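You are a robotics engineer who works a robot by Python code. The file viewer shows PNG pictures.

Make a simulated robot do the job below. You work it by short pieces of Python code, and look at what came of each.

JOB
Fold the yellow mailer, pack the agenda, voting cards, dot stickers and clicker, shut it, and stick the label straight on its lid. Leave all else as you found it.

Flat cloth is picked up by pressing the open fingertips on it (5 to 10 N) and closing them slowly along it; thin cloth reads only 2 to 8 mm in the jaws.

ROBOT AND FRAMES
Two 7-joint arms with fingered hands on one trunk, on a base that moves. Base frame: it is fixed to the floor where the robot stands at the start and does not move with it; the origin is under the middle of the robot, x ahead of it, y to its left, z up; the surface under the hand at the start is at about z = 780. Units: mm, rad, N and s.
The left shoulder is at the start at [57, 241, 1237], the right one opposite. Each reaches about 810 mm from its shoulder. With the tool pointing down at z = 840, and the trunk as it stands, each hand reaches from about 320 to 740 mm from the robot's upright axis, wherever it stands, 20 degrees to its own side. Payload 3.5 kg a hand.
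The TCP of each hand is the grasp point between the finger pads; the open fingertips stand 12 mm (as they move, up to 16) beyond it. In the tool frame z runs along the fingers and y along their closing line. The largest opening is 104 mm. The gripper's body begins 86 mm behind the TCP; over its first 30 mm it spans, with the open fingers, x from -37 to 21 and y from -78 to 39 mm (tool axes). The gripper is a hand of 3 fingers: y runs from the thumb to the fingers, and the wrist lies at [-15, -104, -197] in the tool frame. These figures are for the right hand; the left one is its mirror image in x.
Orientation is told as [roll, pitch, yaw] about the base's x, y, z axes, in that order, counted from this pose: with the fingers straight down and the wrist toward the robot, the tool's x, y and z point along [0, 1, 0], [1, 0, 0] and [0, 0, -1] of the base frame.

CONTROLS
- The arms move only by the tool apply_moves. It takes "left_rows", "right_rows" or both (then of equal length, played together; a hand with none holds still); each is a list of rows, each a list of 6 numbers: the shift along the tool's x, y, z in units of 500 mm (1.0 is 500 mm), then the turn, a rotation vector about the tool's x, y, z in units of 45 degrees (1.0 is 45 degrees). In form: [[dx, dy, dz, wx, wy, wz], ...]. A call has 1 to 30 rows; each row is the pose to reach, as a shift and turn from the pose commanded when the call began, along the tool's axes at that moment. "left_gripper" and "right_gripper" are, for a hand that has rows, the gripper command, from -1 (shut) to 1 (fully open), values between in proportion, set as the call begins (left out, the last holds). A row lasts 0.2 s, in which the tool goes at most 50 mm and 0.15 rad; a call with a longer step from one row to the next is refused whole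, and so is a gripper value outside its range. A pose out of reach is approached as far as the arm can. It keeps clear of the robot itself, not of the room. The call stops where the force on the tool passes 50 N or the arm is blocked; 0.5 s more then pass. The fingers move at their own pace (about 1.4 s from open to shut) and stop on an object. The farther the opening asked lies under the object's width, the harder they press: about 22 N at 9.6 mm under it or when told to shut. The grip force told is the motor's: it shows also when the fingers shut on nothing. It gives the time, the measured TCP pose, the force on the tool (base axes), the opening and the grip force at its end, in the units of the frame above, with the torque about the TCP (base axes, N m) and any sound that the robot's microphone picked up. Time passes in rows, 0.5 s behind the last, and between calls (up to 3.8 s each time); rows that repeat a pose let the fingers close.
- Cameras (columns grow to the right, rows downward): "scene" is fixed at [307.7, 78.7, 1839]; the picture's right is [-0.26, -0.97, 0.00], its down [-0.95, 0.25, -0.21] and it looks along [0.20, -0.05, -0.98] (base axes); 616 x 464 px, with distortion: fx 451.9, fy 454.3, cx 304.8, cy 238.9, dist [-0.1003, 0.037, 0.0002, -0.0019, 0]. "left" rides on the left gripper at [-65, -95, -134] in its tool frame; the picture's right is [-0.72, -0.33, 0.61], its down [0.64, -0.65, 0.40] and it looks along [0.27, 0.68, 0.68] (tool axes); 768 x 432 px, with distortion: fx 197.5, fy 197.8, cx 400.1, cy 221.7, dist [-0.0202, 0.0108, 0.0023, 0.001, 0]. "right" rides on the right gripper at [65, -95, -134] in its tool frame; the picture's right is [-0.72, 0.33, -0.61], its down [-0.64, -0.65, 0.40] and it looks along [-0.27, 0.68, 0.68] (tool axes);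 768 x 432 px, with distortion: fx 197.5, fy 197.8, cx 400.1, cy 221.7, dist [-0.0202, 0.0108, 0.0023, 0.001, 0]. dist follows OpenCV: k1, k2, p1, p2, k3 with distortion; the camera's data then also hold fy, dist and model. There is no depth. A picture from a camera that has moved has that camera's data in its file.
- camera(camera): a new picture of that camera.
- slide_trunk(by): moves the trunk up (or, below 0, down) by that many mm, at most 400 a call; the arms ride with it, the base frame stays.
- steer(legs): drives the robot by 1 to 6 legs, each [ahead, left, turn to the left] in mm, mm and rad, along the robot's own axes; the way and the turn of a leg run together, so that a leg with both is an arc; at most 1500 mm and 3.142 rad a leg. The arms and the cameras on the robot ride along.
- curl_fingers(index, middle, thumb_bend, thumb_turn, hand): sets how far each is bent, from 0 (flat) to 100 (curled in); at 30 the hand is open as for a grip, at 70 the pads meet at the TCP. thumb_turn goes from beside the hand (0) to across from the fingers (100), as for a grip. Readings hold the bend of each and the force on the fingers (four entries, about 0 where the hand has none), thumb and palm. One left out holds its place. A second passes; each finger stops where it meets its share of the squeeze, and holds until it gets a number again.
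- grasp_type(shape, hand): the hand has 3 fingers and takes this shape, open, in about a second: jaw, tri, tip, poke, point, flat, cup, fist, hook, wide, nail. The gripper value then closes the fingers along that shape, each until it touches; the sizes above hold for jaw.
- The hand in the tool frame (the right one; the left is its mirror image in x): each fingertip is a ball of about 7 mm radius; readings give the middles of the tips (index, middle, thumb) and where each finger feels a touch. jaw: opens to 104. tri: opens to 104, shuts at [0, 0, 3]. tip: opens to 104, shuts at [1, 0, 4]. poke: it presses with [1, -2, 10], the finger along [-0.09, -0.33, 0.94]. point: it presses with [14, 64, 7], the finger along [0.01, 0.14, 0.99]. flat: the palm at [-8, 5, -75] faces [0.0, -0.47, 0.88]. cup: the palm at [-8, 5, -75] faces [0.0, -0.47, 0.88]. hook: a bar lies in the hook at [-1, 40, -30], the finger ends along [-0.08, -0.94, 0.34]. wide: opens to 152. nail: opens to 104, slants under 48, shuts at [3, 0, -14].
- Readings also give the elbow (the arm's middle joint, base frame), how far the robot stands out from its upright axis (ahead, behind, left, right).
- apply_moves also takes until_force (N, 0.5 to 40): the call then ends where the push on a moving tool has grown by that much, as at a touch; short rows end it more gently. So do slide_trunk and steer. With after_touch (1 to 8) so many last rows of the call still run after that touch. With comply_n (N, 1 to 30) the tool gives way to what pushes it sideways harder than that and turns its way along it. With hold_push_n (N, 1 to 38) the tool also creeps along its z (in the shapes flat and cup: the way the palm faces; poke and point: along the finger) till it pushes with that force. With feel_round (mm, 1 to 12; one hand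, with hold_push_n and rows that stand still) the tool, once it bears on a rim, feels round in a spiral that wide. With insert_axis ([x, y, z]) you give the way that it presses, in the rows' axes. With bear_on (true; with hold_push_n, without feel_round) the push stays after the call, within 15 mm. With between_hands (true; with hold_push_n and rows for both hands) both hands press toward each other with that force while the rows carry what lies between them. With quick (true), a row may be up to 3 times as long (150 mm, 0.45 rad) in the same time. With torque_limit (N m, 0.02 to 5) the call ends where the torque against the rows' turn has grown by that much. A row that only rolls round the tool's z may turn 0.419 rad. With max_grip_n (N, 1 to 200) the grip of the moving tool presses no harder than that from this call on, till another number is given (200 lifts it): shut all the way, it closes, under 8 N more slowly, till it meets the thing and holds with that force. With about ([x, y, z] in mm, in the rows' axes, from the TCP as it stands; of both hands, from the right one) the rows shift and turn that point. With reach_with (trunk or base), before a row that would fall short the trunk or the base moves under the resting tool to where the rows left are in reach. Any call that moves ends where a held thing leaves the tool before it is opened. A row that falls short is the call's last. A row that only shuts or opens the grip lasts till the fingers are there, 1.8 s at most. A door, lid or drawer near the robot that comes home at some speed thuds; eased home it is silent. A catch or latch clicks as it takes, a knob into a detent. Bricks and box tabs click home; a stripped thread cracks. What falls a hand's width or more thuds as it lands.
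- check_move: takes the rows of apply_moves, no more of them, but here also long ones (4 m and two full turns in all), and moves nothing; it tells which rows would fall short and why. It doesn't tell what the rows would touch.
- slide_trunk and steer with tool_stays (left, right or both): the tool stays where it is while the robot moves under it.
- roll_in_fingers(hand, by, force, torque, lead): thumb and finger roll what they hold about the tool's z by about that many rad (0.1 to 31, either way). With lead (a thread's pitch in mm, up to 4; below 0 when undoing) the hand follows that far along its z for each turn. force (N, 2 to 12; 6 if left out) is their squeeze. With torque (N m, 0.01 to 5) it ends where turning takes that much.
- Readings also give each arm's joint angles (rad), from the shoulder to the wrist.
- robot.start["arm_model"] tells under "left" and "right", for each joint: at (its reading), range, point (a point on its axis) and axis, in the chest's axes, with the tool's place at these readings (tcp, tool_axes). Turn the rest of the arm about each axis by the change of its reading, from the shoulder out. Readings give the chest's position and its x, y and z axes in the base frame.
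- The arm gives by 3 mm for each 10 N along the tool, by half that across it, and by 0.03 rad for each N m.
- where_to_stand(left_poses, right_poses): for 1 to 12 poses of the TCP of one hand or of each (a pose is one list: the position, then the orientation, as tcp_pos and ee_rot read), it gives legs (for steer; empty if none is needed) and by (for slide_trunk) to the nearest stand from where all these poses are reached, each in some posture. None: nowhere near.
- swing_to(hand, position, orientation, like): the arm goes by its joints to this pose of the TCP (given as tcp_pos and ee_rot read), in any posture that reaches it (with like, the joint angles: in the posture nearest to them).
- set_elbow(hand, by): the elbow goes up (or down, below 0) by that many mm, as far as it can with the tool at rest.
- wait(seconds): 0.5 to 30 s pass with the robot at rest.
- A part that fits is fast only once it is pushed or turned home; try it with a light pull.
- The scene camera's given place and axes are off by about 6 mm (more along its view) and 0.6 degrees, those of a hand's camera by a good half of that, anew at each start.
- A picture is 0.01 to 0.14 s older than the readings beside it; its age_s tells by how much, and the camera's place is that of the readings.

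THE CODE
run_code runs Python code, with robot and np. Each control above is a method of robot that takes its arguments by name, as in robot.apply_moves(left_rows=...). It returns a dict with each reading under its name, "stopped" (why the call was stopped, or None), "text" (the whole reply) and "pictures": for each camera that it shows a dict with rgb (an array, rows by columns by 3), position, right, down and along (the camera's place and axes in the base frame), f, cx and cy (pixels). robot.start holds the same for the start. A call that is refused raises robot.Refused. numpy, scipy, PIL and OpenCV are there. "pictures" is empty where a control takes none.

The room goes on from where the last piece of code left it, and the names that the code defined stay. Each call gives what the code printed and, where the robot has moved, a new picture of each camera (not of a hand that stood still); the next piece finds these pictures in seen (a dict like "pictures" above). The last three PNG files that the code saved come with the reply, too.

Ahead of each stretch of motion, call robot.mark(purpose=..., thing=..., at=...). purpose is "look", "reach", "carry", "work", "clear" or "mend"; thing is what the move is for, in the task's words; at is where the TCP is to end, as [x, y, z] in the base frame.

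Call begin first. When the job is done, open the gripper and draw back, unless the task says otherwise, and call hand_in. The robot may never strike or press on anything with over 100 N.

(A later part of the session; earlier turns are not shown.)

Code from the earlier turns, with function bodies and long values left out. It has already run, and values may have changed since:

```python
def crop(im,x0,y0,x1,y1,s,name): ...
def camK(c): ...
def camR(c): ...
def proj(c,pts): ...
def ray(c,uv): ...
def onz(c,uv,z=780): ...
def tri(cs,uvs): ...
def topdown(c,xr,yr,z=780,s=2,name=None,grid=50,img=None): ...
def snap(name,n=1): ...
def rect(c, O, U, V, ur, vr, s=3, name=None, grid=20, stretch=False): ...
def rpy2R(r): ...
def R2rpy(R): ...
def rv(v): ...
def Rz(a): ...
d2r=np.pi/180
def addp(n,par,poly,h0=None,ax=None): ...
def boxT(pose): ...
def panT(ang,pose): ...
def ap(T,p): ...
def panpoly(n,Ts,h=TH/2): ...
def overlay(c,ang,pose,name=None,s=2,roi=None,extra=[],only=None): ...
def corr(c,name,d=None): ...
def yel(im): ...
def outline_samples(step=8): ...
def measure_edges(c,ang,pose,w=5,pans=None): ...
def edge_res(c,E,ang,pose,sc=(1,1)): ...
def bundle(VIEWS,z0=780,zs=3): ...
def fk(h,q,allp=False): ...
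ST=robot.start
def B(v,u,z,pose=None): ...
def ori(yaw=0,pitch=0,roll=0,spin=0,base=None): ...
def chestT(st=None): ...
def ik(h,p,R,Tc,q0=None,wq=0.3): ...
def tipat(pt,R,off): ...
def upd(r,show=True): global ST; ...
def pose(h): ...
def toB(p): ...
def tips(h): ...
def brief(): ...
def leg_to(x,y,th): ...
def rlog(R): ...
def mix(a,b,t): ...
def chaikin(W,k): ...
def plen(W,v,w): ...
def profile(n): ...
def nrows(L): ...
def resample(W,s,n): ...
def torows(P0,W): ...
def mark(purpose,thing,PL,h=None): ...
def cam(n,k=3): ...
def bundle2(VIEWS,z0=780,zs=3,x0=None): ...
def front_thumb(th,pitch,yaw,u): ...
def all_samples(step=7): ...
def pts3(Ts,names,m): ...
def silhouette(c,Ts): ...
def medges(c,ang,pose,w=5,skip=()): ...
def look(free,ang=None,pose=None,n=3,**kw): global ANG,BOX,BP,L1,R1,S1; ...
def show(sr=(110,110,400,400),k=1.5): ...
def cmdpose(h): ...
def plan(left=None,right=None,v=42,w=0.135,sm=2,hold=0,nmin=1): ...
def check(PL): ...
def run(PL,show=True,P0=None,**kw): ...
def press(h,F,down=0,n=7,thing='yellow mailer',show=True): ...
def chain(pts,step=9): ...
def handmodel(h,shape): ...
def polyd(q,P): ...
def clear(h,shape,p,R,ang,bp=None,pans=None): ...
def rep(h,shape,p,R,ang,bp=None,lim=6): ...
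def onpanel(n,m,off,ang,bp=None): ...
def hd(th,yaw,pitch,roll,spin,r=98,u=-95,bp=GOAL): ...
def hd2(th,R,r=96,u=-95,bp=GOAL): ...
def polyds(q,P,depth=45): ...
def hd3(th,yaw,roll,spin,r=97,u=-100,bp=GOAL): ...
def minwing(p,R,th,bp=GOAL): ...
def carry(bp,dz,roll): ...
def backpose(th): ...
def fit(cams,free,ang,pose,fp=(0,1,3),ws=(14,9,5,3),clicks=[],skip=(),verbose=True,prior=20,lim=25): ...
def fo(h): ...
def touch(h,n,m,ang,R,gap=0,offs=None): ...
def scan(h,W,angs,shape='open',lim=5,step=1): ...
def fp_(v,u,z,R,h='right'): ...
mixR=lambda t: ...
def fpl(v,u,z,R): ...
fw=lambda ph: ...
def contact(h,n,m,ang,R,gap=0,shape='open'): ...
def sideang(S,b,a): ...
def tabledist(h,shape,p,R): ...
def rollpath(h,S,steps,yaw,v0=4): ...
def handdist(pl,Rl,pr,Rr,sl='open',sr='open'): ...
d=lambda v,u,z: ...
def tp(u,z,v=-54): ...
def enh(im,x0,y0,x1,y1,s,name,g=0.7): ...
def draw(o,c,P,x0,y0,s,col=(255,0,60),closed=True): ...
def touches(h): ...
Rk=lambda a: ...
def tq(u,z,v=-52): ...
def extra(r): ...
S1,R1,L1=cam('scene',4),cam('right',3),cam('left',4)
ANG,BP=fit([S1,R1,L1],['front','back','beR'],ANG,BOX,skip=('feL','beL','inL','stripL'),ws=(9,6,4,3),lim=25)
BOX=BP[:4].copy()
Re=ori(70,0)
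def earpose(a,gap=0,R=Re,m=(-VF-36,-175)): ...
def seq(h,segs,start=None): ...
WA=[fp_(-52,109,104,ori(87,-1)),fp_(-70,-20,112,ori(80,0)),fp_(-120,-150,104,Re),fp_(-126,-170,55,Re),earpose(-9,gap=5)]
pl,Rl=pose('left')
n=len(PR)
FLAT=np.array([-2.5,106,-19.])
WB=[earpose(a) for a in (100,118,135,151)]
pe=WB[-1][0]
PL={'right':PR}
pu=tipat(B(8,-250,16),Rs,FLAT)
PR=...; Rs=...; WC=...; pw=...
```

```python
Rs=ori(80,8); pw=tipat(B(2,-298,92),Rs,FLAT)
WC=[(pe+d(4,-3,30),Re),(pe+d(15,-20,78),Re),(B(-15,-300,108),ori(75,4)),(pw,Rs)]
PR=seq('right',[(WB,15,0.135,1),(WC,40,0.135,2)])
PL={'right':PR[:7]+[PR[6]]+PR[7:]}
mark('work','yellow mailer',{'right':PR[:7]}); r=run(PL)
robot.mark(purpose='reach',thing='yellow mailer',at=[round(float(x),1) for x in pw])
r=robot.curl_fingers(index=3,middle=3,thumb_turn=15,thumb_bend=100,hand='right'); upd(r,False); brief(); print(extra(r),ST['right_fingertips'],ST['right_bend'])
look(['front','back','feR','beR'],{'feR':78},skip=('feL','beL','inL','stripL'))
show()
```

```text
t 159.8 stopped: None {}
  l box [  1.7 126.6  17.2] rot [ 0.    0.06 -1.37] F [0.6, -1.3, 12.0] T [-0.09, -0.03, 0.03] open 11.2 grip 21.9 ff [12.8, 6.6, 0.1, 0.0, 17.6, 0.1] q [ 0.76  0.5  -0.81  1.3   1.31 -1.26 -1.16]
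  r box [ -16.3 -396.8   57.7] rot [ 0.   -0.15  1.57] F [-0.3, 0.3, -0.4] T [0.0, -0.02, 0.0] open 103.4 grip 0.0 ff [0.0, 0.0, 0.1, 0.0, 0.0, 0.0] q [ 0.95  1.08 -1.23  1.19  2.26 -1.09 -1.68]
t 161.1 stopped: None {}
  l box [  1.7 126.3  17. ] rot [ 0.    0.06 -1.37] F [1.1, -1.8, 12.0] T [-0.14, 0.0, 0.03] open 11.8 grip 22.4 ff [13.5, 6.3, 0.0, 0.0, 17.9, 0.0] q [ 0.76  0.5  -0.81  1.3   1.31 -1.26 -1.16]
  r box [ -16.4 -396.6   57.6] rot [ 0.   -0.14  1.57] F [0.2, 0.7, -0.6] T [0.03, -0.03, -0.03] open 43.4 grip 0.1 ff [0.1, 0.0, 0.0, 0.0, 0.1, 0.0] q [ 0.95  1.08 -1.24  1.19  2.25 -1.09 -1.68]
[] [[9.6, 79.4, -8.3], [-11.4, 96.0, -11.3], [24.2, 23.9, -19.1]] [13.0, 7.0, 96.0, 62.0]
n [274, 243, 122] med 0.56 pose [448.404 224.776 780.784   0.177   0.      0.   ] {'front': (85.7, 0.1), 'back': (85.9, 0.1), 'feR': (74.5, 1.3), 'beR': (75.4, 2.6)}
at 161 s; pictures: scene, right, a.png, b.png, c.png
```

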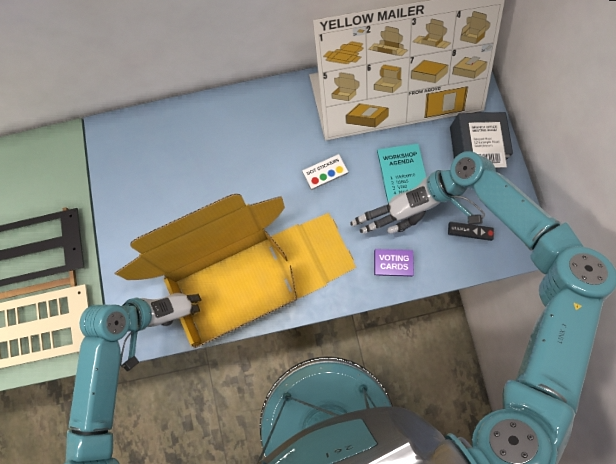

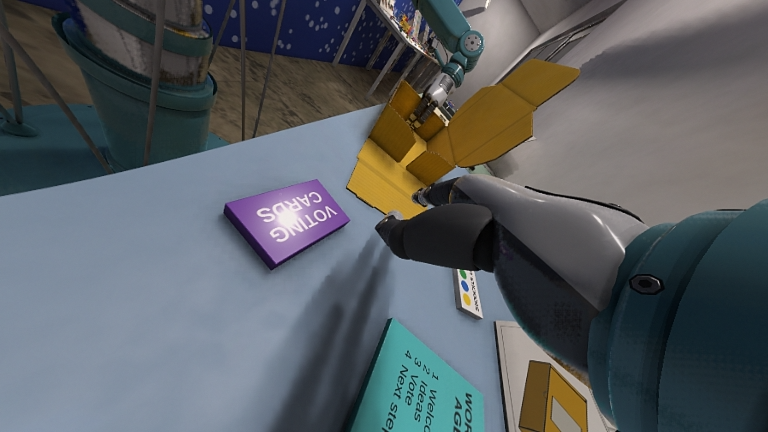

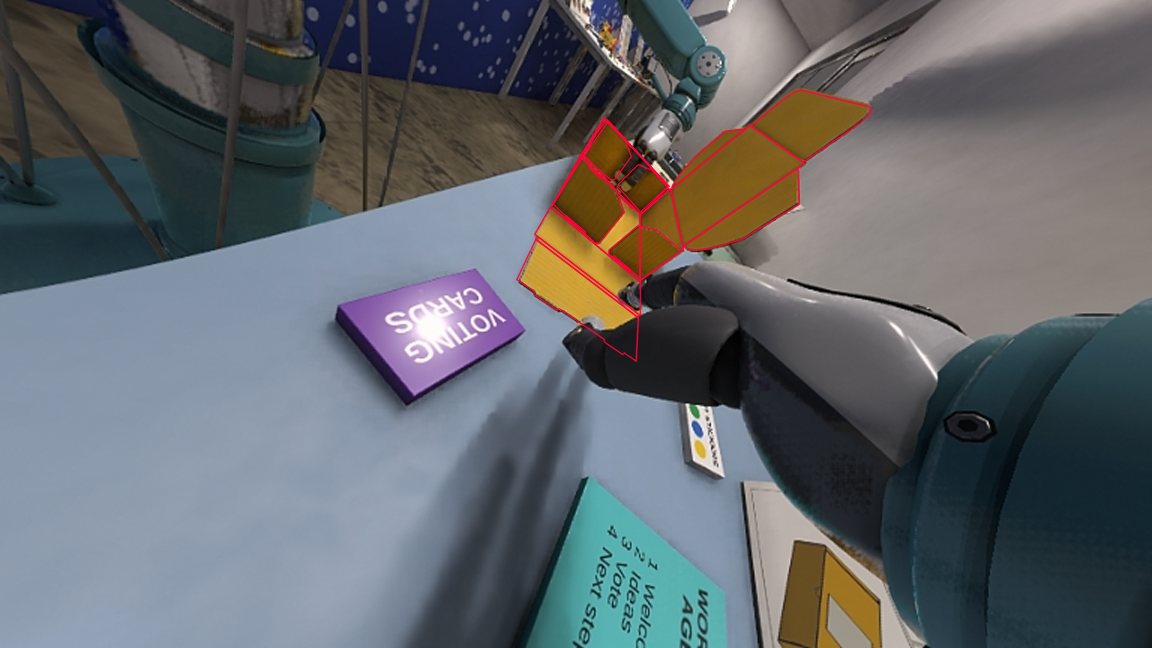

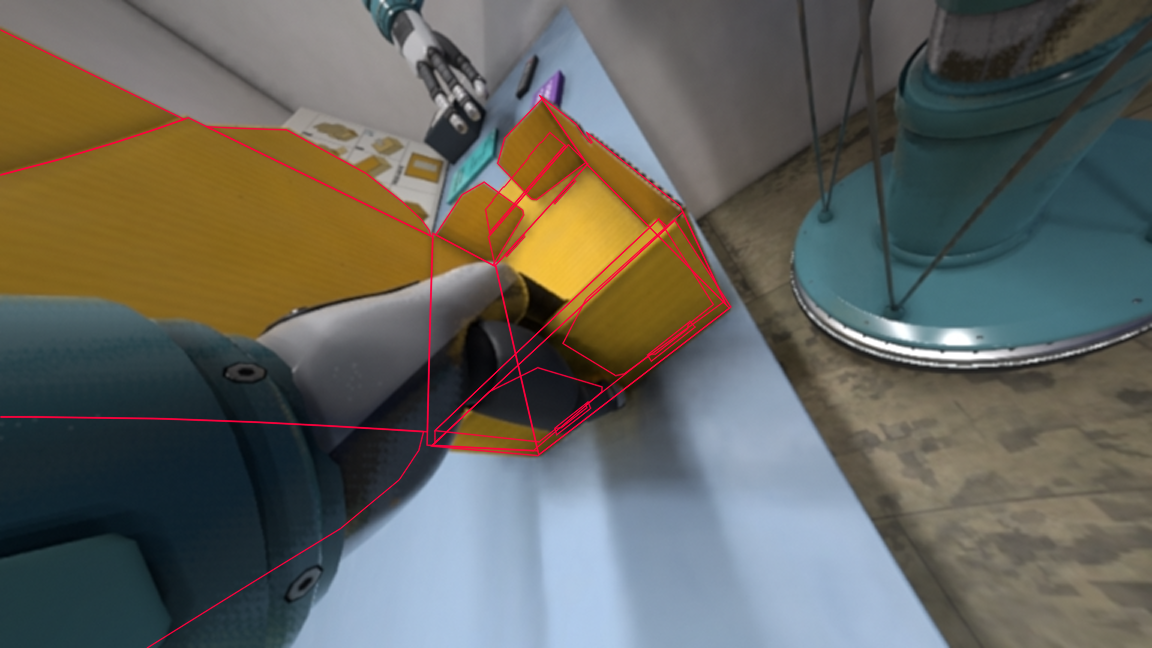

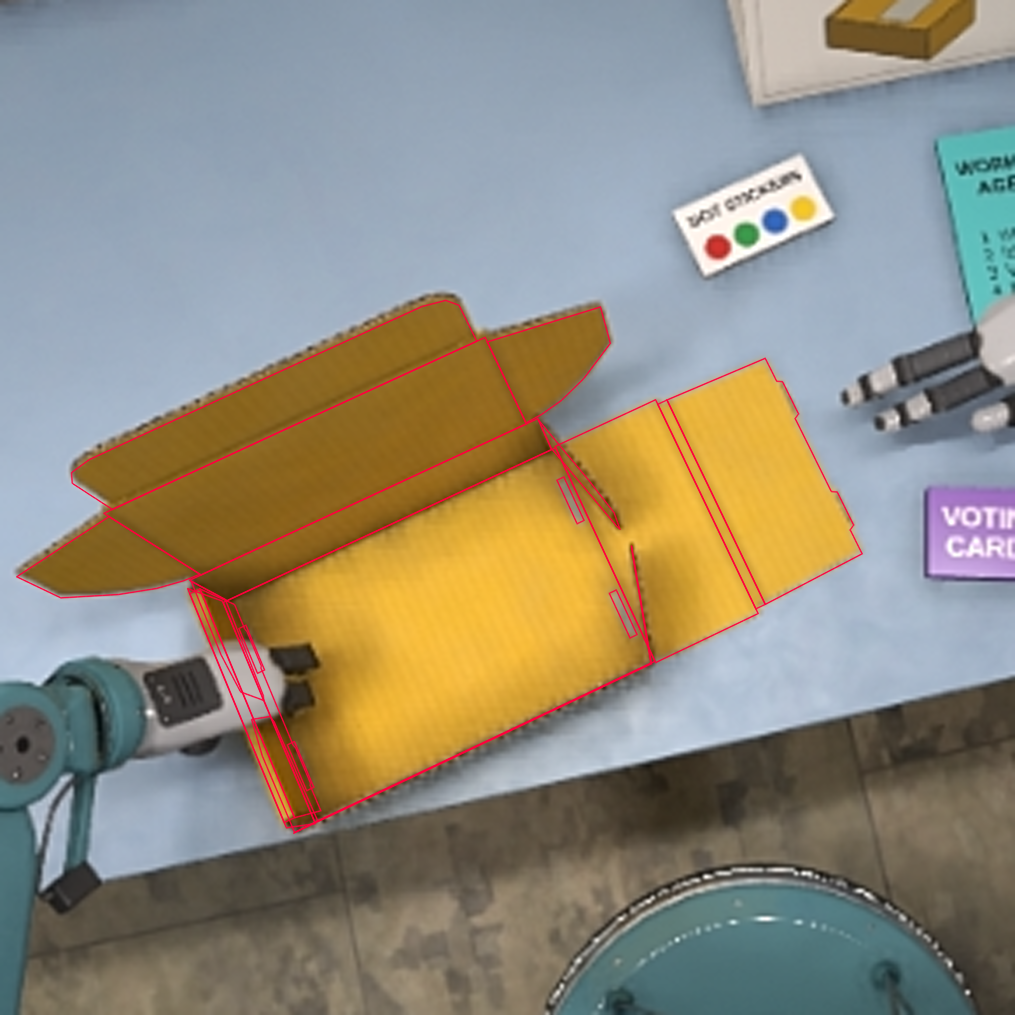

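```python
RIT2=R1; SIT2=S1
r=robot.wait(seconds=0.5); upd(r,False); print(ST['right_fingertips'],ST['right_bend'])
print([toB(t).round(1) for t in tips('right')])
R5=cam('right',3); crop(R5['rgb'],200,100,560,340,2.8,'a.png'); L5=cam('left',3); crop(L5['rgb'],230,0,400,140,6,'b.png')
```

```text
[[10.2, 85.4, -14.2], [-10.8, 102.7, -15.5], [34.3, 36.0, -36.3]] [8.0, 4.0, 100.0, 26.0]
[array([ -12. , -313.1,   84. ]), array([  11.7, -300.1,   87.8]), array([ -44.9, -360.1,   98.8])]
at 162 s; pictures: scene, a.png, b.png
```

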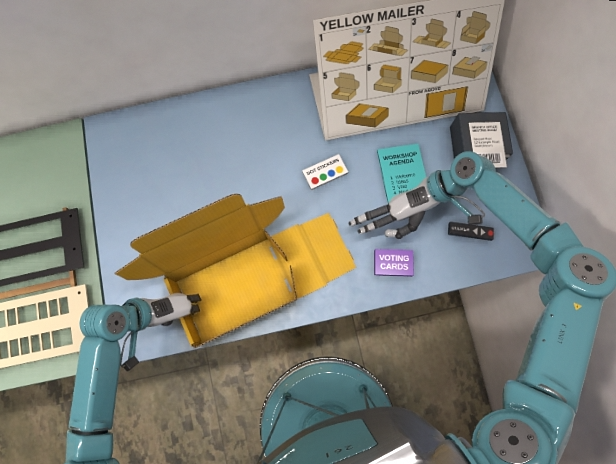

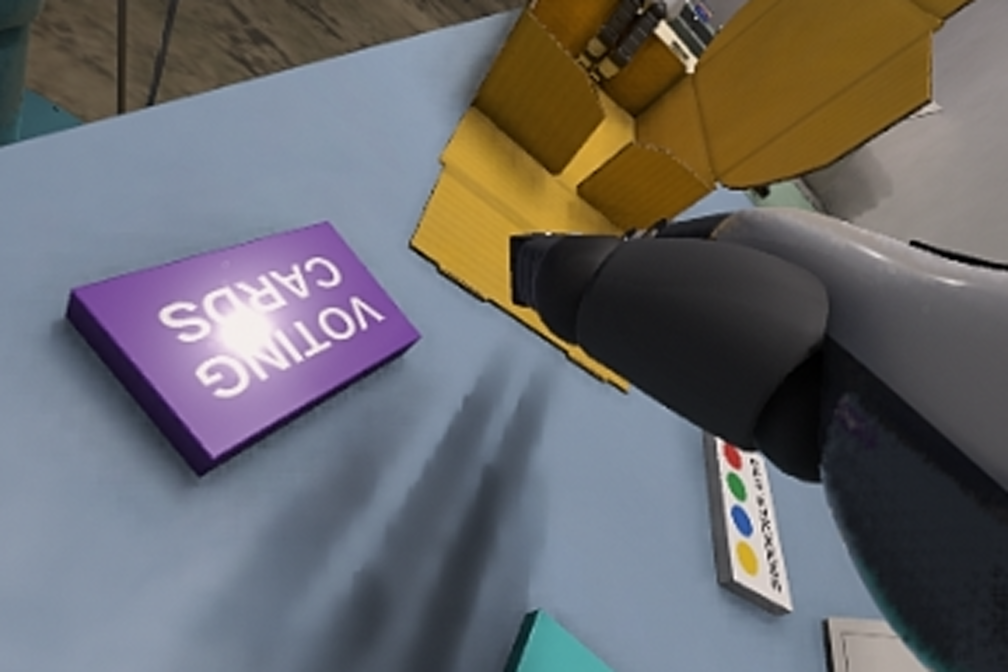

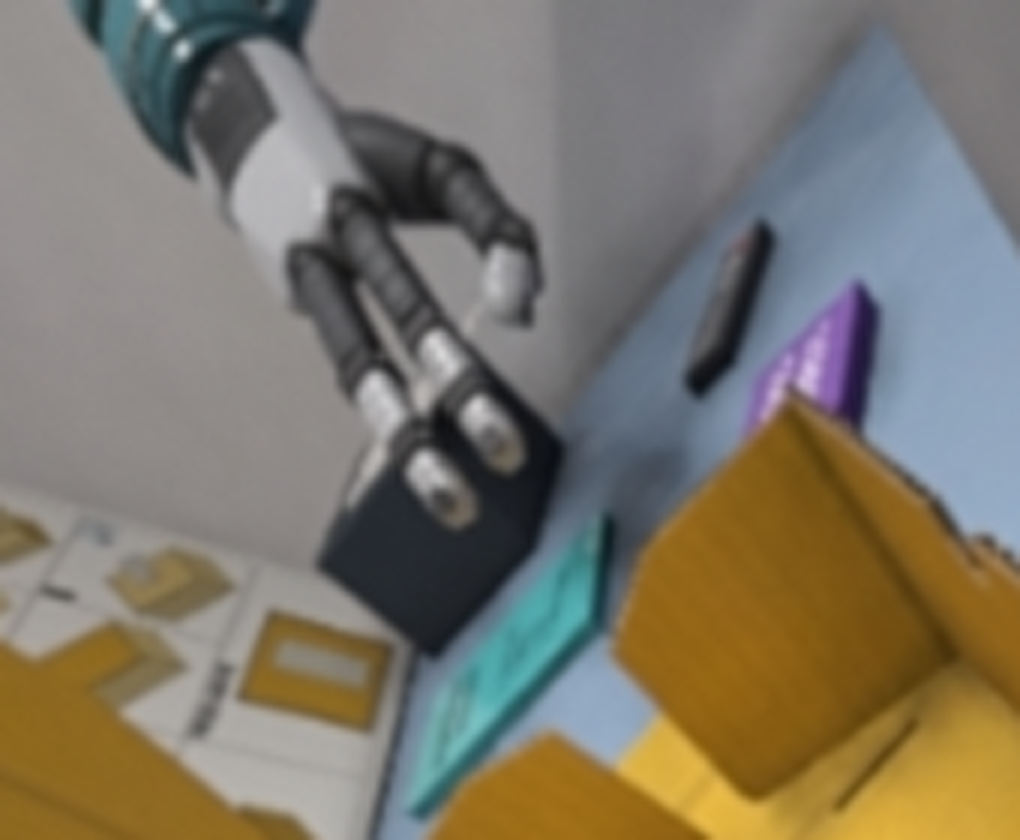

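```python
pl,Rl=pose('left'); pr,Rr=pose('right'); pc,Rc=cmdpose('left')
ax=d(1,0,0); O=B(0,124,0)
def tiltL(a,dz):
    Rt=rv(-ax*a*d2r); return O+Rt@(pl+[0,0,dz]-O),Rt@Rl
print('right end goes to z',(rv(-ax*9*d2r)@(B(0,-280,0)-O))[2])
WL=[tiltL(0,-4),tiltL(0.5,-1.5),tiltL(2.5,-1),tiltL(5,-1),tiltL(7.5,-1),tiltL(9.5,-1),tiltL(10,-1)]
WR=[(pr+d(4*t,2*t,-65*t),Rr) for t in (0.05,0.2,0.42,0.65,0.85,0.97,1)]
PL={'left':WL,'right':WR}; mark('reach','yellow mailer',PL,'right'); r=run(PL)
print([toB(t).round(1) for t in tips('right')],touches('left'))
S1,R1,L1=cam('scene',4),cam('right',3),cam('left',3)
crop(R1['rgb'],200,20,600,320,2.6,'a.png')
```

```text
right end goes to z 63.19952387625238
t 164.1 stopped: None {}
  l box [  2.2 130.2  16.6] rot [ 0.   -0.11 -1.37] F [0.2, -1.2, 3.6] T [0.05, 0.0, 0.02] open 11.6 grip 21.7 ff [11.6, 7.8, 0.1, 0.0, 18.4, 0.0] q [ 0.71  0.51 -0.71  1.22  1.48 -1.24 -1.34]
  r box [ -13.  -394.6   -6.3] rot [ 0.   -0.14  1.57] F [-0.2, -1.0, 0.2] T [0.01, 0.0, 0.02] open 51.4 grip 0.1 ff [0.0, 0.0, 0.1, 0.0, 0.0, 0.0] q [ 0.87  0.91 -1.2   0.92  2.26 -1.1  -1.84]
[array([  -7.4, -304.1,   29.6]), array([  15.3, -298.8,   23.9]), array([ -47.5, -353.9,   47.5])] [array([ -3.7, 118. ,  15.4]), array([ 13. , 117.1,  16. ]), array([  3.5, 126.4,  13.7])]
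at 164 s; pictures: scene, right, left, a.png
```

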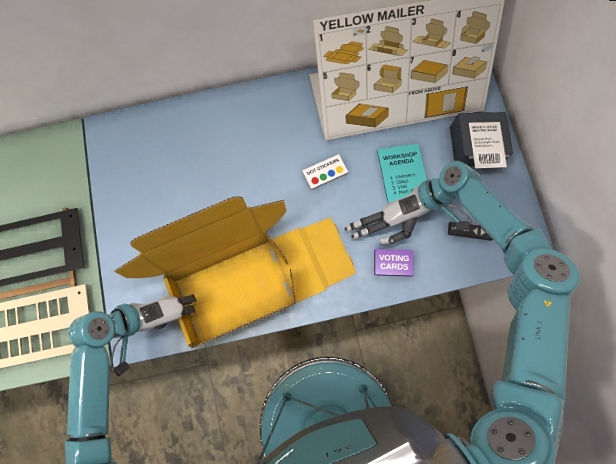

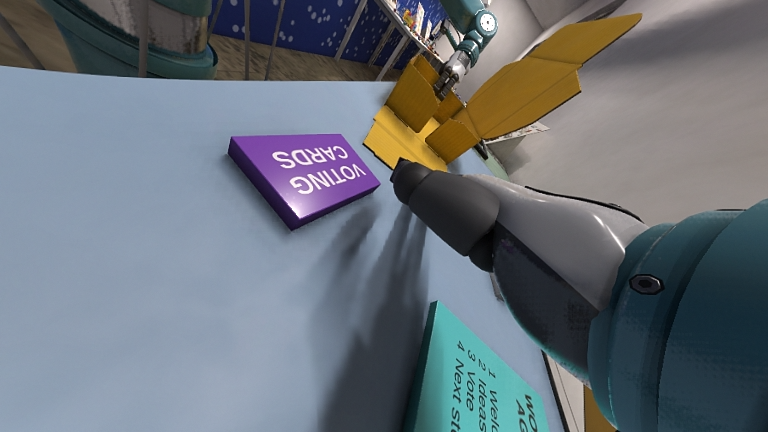

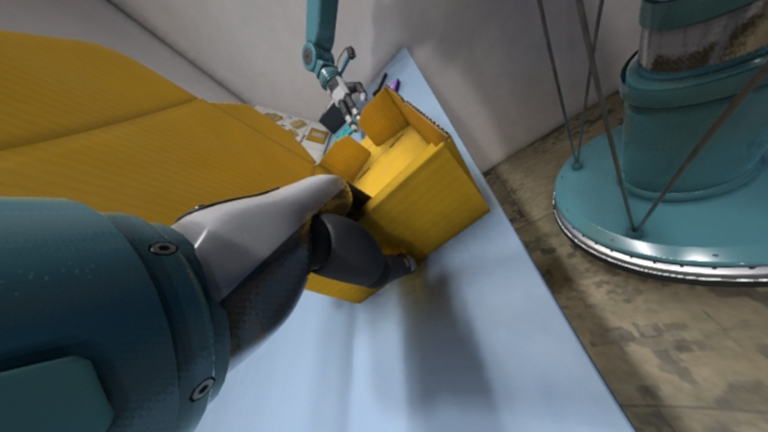

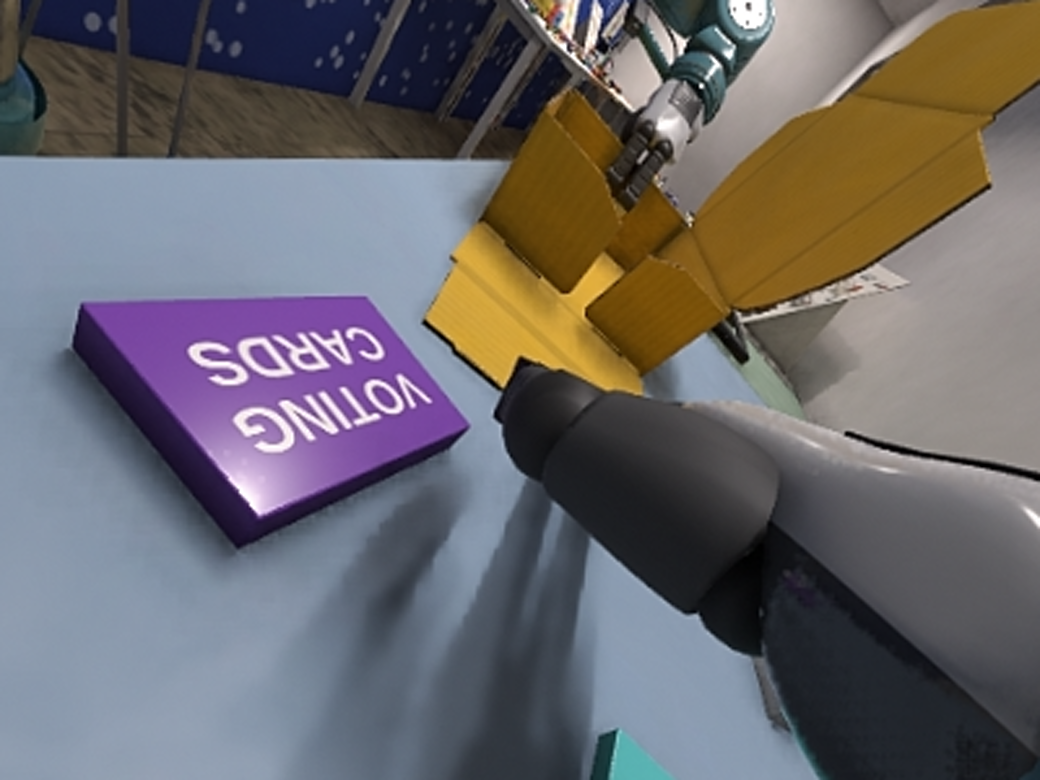

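```python
B0=np.r_[BOX,0,0]; B0[3]-=0.04; B0[0]-=5
ANG,BP=fit([S1,R1,L1],['front','back','sideR'],{**ANG,'sideR':0},B0,fp=(0,1,2,3,4,5),skip=('feL','beL','inL','stripL'),ws=(14,9,5,3))
print((ap(panT(ANG,BP)['inR'],[0,-279,0])-B(0,0,0)).round(1))
show()
```

```text
n [273, 182, 130] med 0.58 pose [444.887 228.536 781.483   0.144   0.007  -0.013] {'front': (87.0, 0.2), 'back': (85.3, 0.2), 'sideR': (0.6, 0.3)}
[  36.6 -272.3    0.4]
at 164 s; pictures: a.png, b.png, c.png
```

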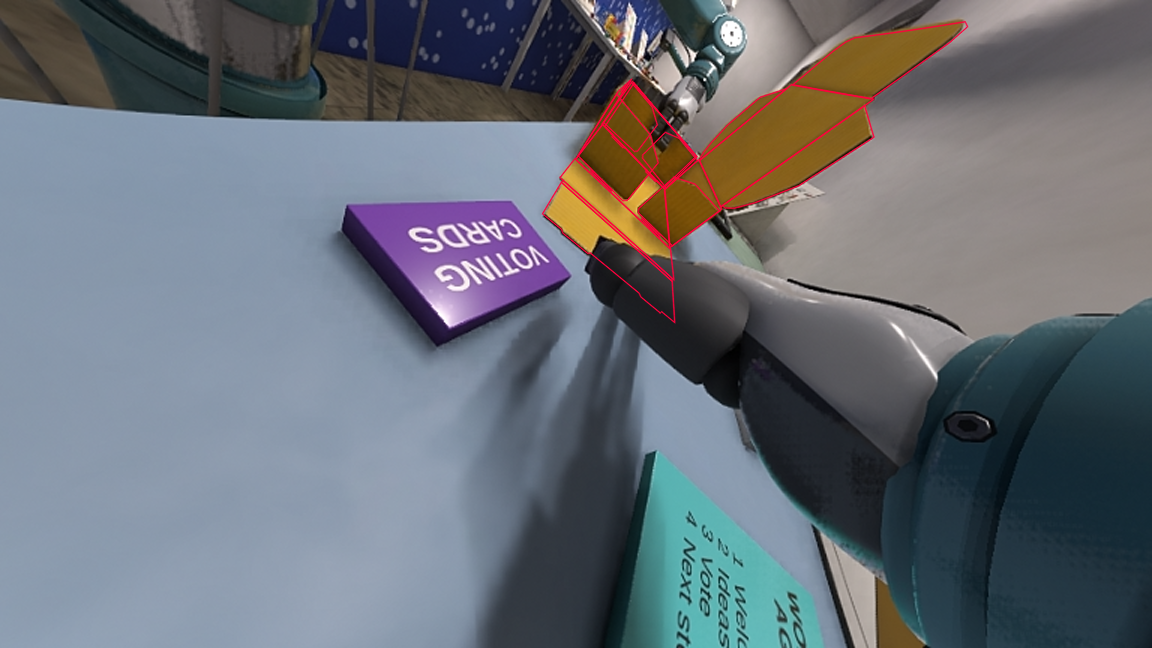

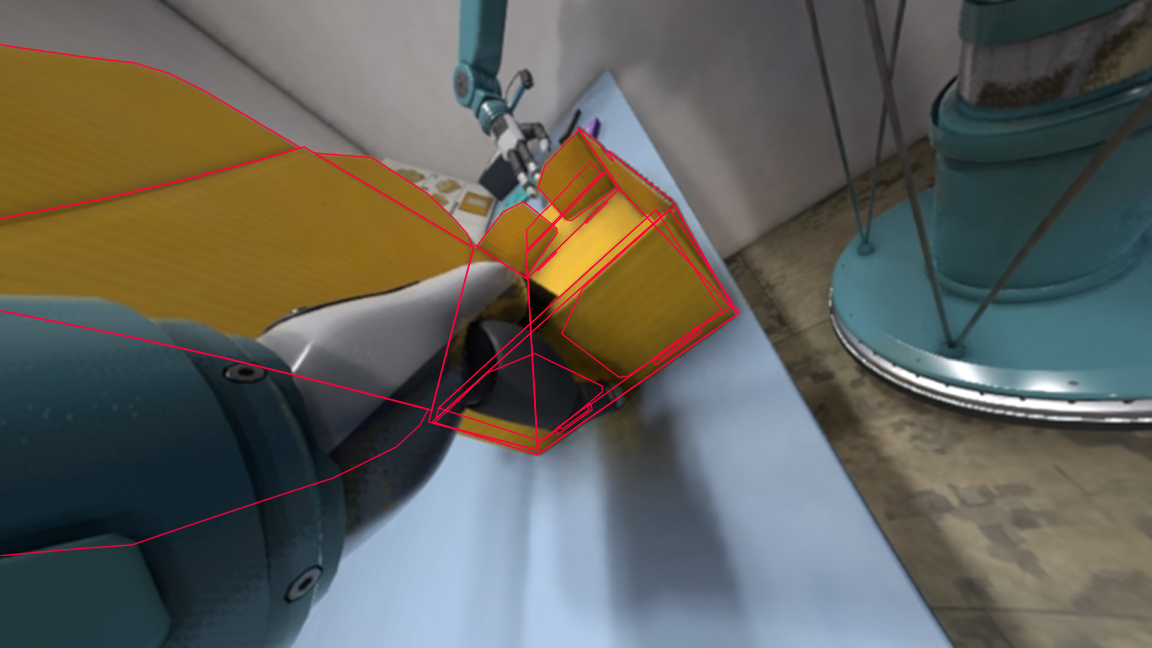

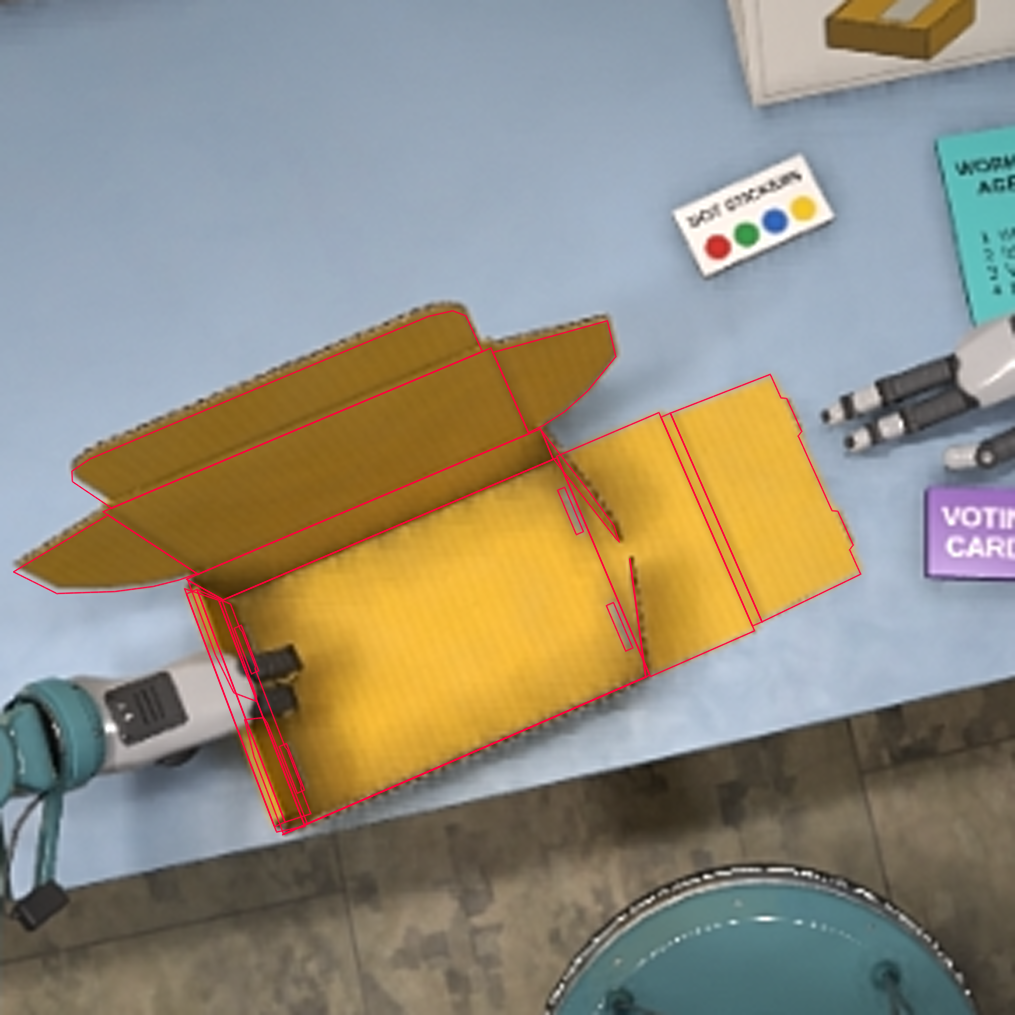

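```python
BOX=np.r_[BP[:2],BOX[2],BP[3]]
pl,Rl=pose('left'); ax=d(1,0,0); O=B(0,124,0)
WL=[tiltL(a,-0.5) for a in (3,7,10.5,13.5,16,17)]
PL={'left':WL}; print(check(PL)); mark('work','yellow mailer',PL); r=run(PL)
print([toB(t).round(1) for t in tips('right')],touches('left'))
S1,R1,L1=cam('scene',4),cam('right',3),cam('left',3)
crop(R1['rgb'],200,20,600,320,2.6,'a.png')
```

```text
6 rows; every row is in reach
t 165.6 stopped: None {}
  l box [ -0.  131.2  14.6] rot [-0.02 -0.41 -1.37] F [-0.7, -0.4, 3.4] T [0.07, 0.02, 0.02] open 11.8 grip 22.0 ff [12.1, 7.7, 0.0, 0.0, 18.9, 0.0] q [ 0.69  0.45 -0.56  0.93  1.75 -1.35 -1.7 ]
  r box [   2.4 -399.    -6.1] rot [ 0.   -0.14  1.57] F [0.0, -0.8, -0.5] T [0.01, -0.02, 0.01] open 50.5 grip 0.1 ff [0.0, 0.0, 0.0, 0.0, 0.0, 0.1] q [ 0.87  0.91 -1.2   0.93  2.26 -1.1  -1.84]
[array([   5.1, -308.4,   29.8]), array([  27.6, -302.3,   24.1]), array([ -32.1, -358.7,   47.4])] [array([ -4.7, 119.5,  17.9]), array([ 11.3, 119.1,  18.3]), array([  2.1, 126.4,  13.1])]
at 166 s; pictures: scene, left, a.png
```

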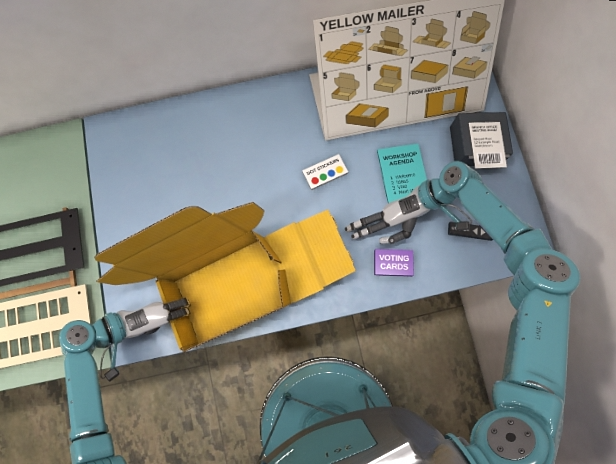

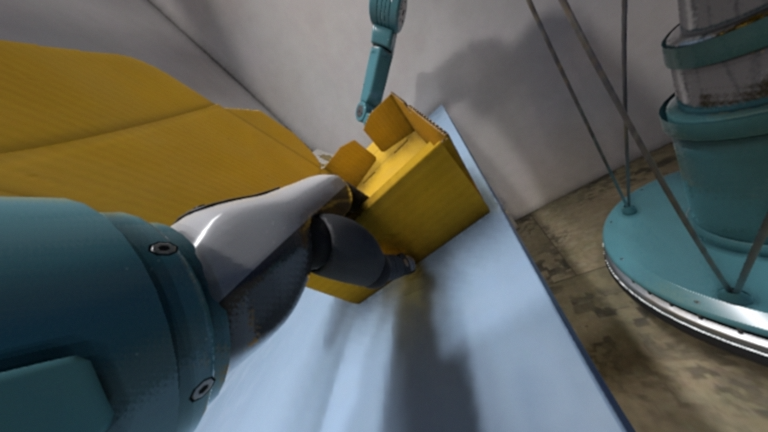

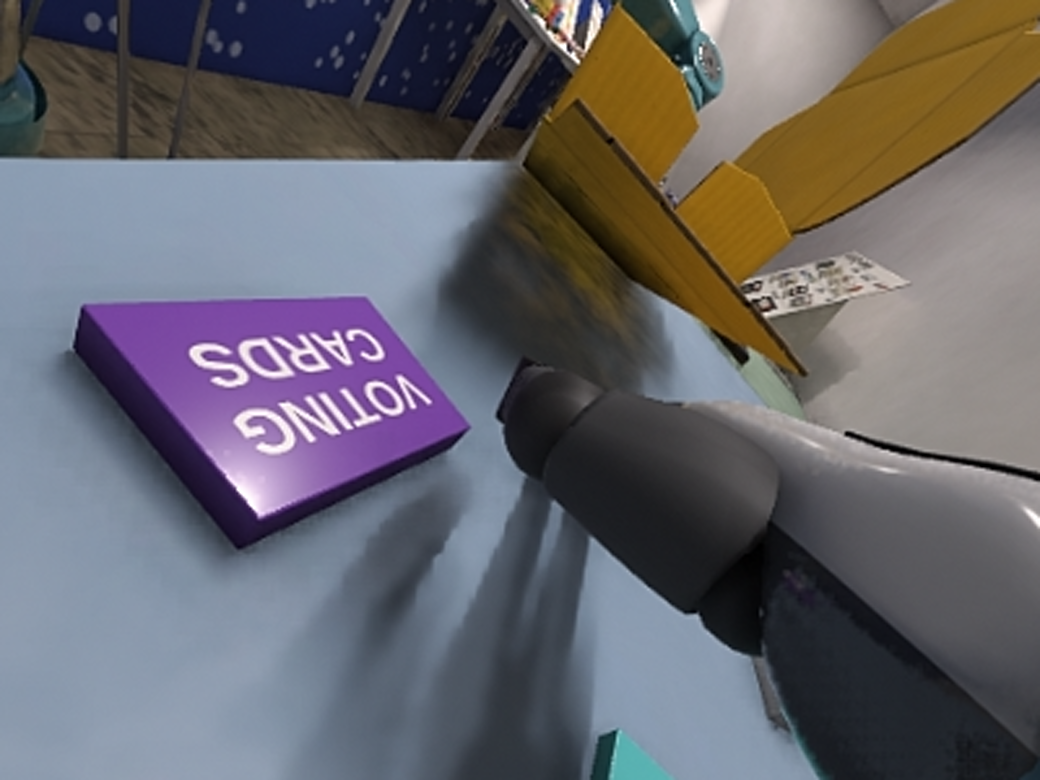

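```python
pl,Rl=pose('left'); pr,Rr=pose('right')
WL=[tiltL(a,-0.5) for a in (0,-2,-6,-11,-16,-21,-25.5,-28.5)]
WR=[(pr+d(-12*t,64*t,-4*t),Rr) for t in (0.25,0.6,0.9,1,1,1,1,1)]
PL={'left':WL,'right':WR}; mark('reach','yellow mailer',PL,'right'); r=run(PL)
print([toB(t).round(1) for t in tips('right')],touches('left'),touches('right'))
S1,R1,L1=cam('scene',4),cam('right',3),cam('left',3)
B0=np.r_[BOX,-0.09,0]; B0[2]+=11
ANG,BP=fit([S1,R1,L1],['front','back','sideR'],{**ANG,'sideR':2},B0,fp=(0,1,2,3,4,5),skip=('feL','beL','inL','stripL'),ws=(14,9,5,3))
show()
```

```text
t 167.6 stopped: None {}
  l box [  1.5 124.4  17.5] rot [ 0.01  0.08 -1.37] F [-1.7, 2.3, 6.4] T [-0.04, -0.03, -0.04] open 11.7 grip 21.9 ff [11.6, 5.6, 0.0, 0.0, 19.1, 0.0] q [ 0.76  0.5  -0.8   1.31  1.28 -1.26 -1.13]
  r box [ -10.9 -335.2  -10. ] rot [ 0.   -0.15  1.57] F [0.2, -0.2, -0.2] T [-0.01, -0.02, 0.02] open 50.5 grip 0.4 ff [0.1, 0.6, 0.1, 0.0, 0.0, 0.0] q [ 0.86  0.94 -1.28  1.19  2.22 -0.9  -1.68]
[array([  -8.2, -244.5,   26. ]), array([  15.1, -235.5,   25.5]), array([ -46.2, -295. ,   43.4])] [array([ -3. , 116.3,  14.7]), array([ 13.1, 115.6,  14.8]), array([  2.6, 124.7,  15.6])] [None, array([   8.5, -273.4,   63.9]), None]
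n [300, 106, 78] med 0.44 pose [444.357 229.343 795.488   0.137  -0.088  -0.017] {'front': (87.2, 0.2), 'back': (84.4, 0.1), 'sideR': (8.0, 0.3)}
at 168 s; pictures: scene, right, left, a.png, b.png, c.png
```

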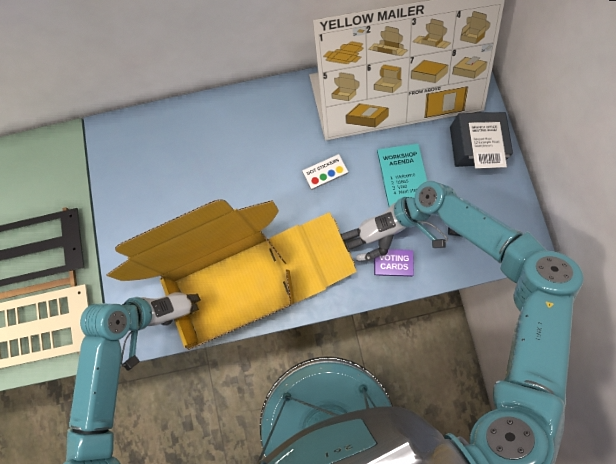

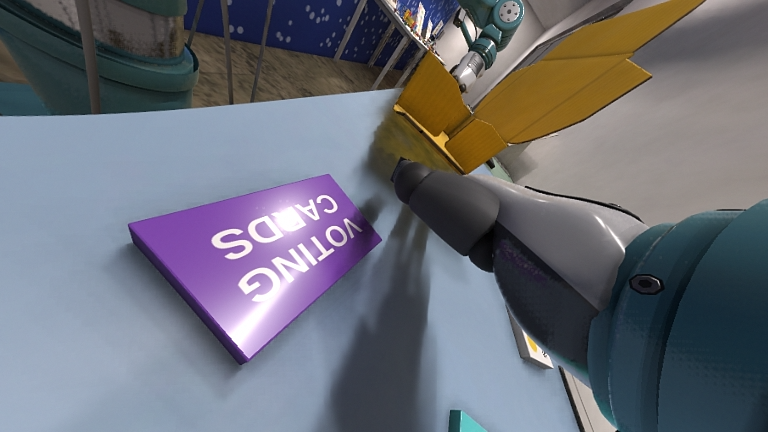

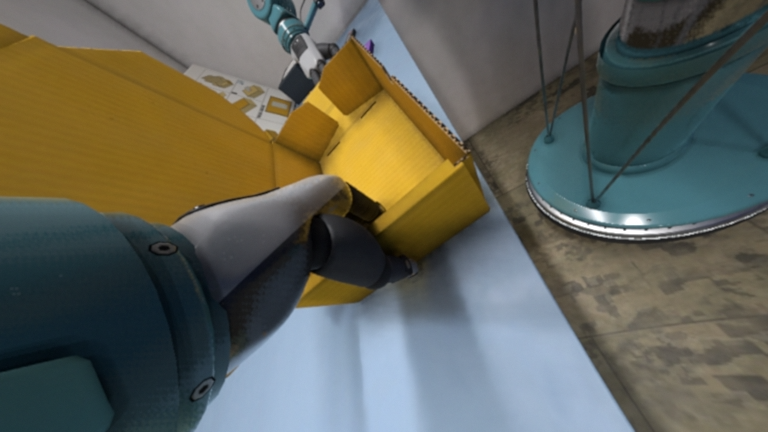

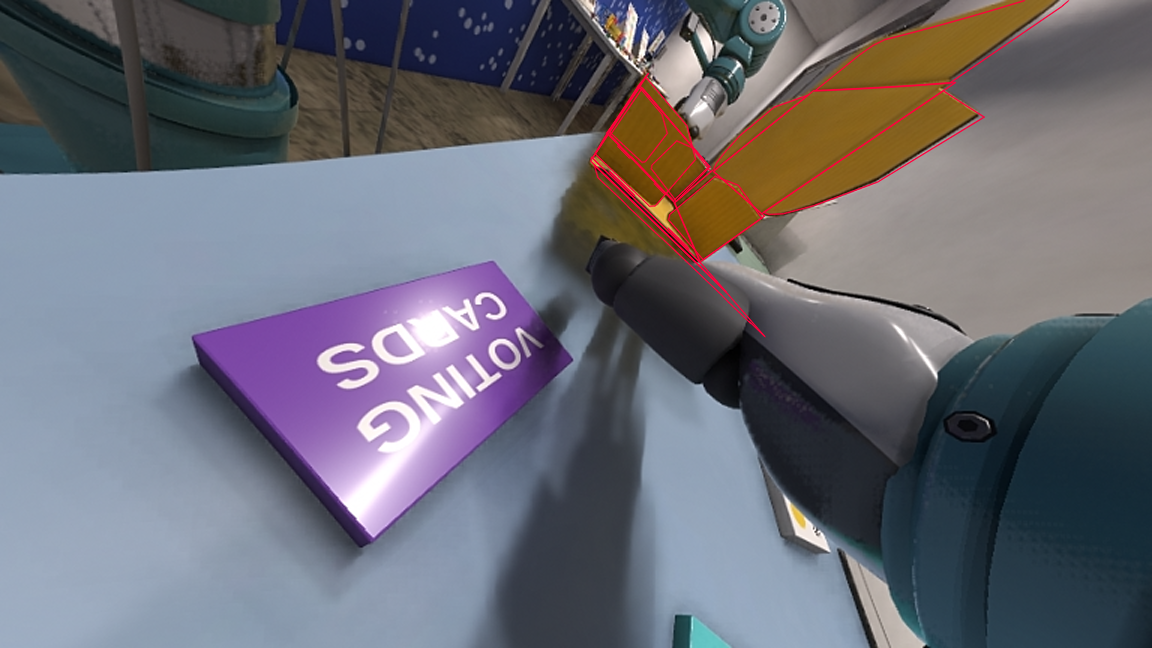

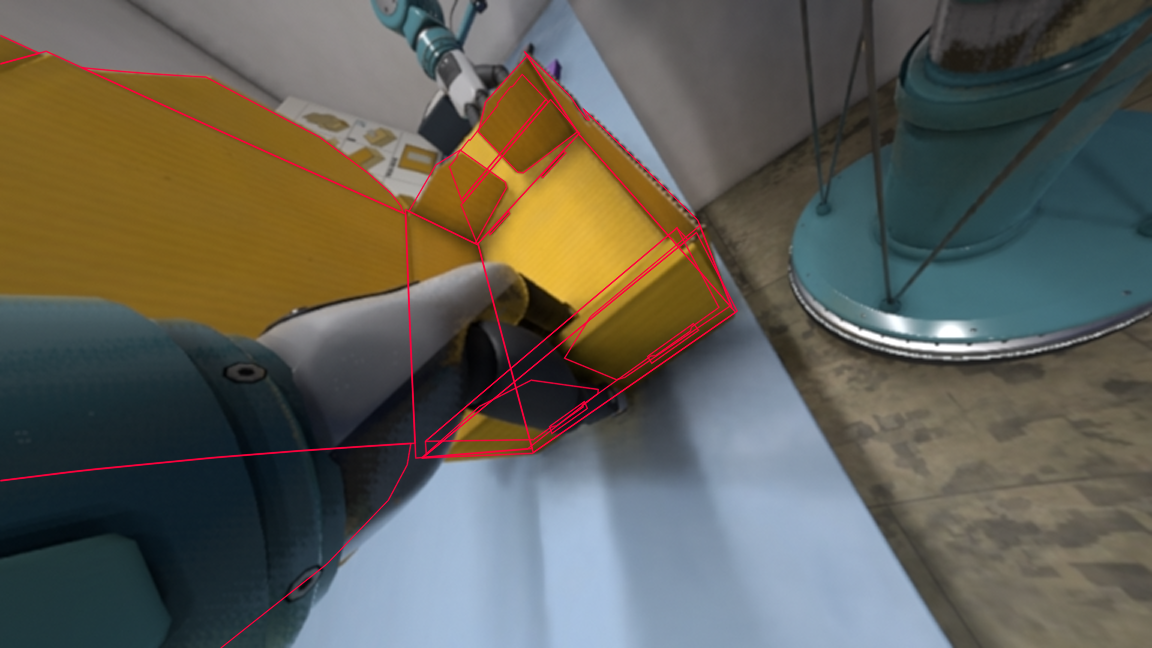

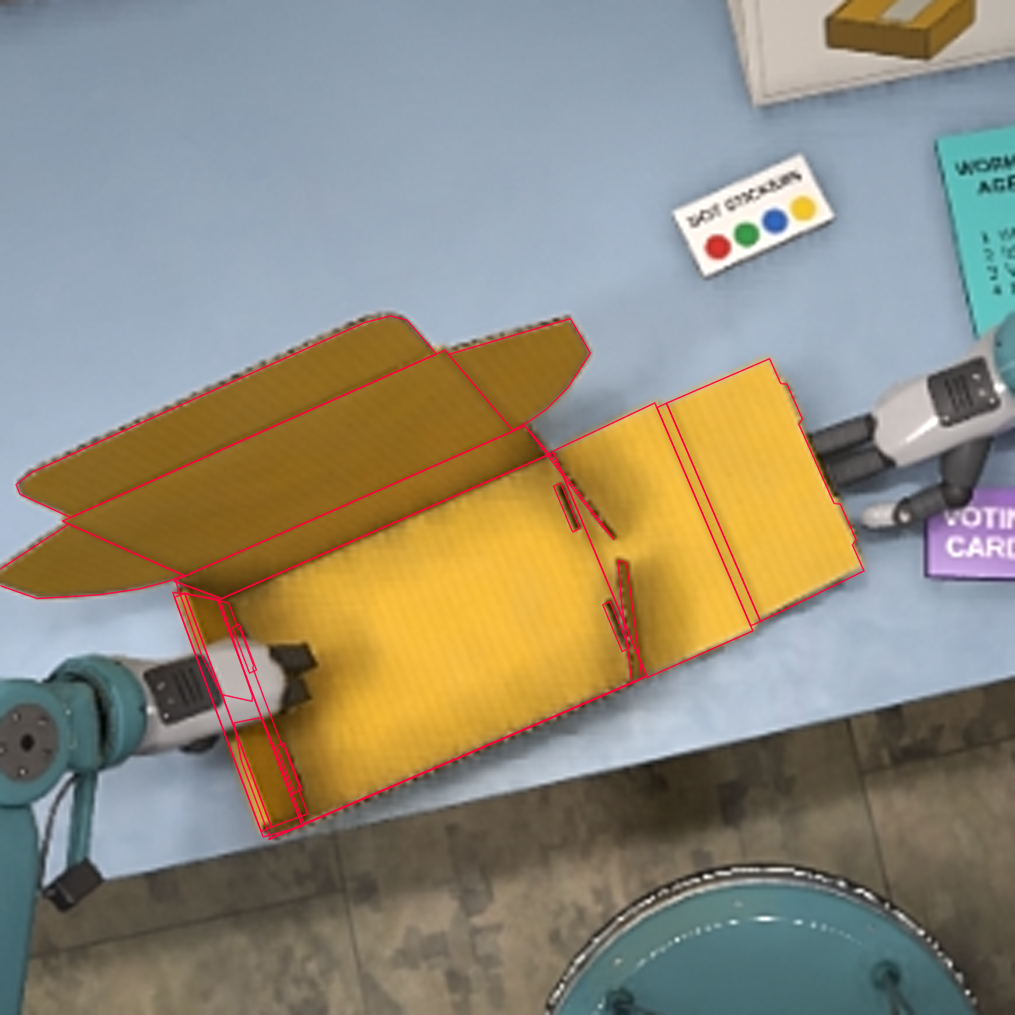

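```python
BOX=np.r_[BP[:2],BOX[2],BP[3]]; BOX[:2]-=d(0,0.5,0)[:2]
pl,Rl=pose('left'); Rh=ori(-90,-6)
ph,_=fp_(2,66,9,Rh,'left'); print(toB(ph),rep('left','open',ph,Rh,{**ANG,'sideR':20},BOX,12))
WL=[(pl+d(0,0,z),Rl) for z in (0,3,7,9)]+[(ph+d(0,0,z),Rh) for z in (11,10,7,3,0)]
PL={'left':WL}; mark('work','yellow mailer',PL); r=run(PL,left_gripper=1,show=False); print(extra(r))
r=press('left',22,down=10,n=6)
print(touches('left'),touches('right'))
look(['front','back','sideR','feR','beR'],{'sideR':21},skip=('feL','beL','inL','stripL'))
show()
```

```text
[ -0.5   124.311  18.648] {'floor/index': 0.5, 'floor/middle': -0.5, 'sideL/thumb': 11.9, 'stripL/thumb': 11.9, 'table/index': 2.5, 'table/middle': 1.5}
[]
t 171.8 stopped: None {}
  l box [  1.1 123.9  17.3] rot [ 0.01  0.06 -1.43] F [-5.4, 6.8, 23.9] T [-1.34, -0.33, -0.22] open 102.9 grip 0.0 ff [0.0, 24.8, 0.1, 0.1, 0.0, 0.0] q [ 0.78  0.48 -0.8   1.26  1.33 -1.29 -1.24]
  r box [ -10.  -336.8   -9.6] rot [-0.   -0.15  1.57] F [0.5, -1.5, -1.0] T [0.04, -0.06, 0.03] open 50.8 grip 0.5 ff [0.0, 1.0, 0.0, 0.0, 0.1, 0.0] q [ 0.86  0.94 -1.28  1.19  2.22 -0.9  -1.68]
[None, array([ 8. , 64.5,  2.5]), None] [None, array([   9.1, -267.7,   57.5]), None]
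n [269, 132, 94] med 0.52 pose [445.223 229.691 780.784   0.131   0.      0.   ] {'front': (86.9, 0.2), 'back': (85.4, 0.1), 'sideR': (23.4, 0.2), 'feR': (78.9, 21.4), 'beR': (69.3, 2.9)}
at 172 s; pictures: scene, left, a.png, b.png, c.png
```

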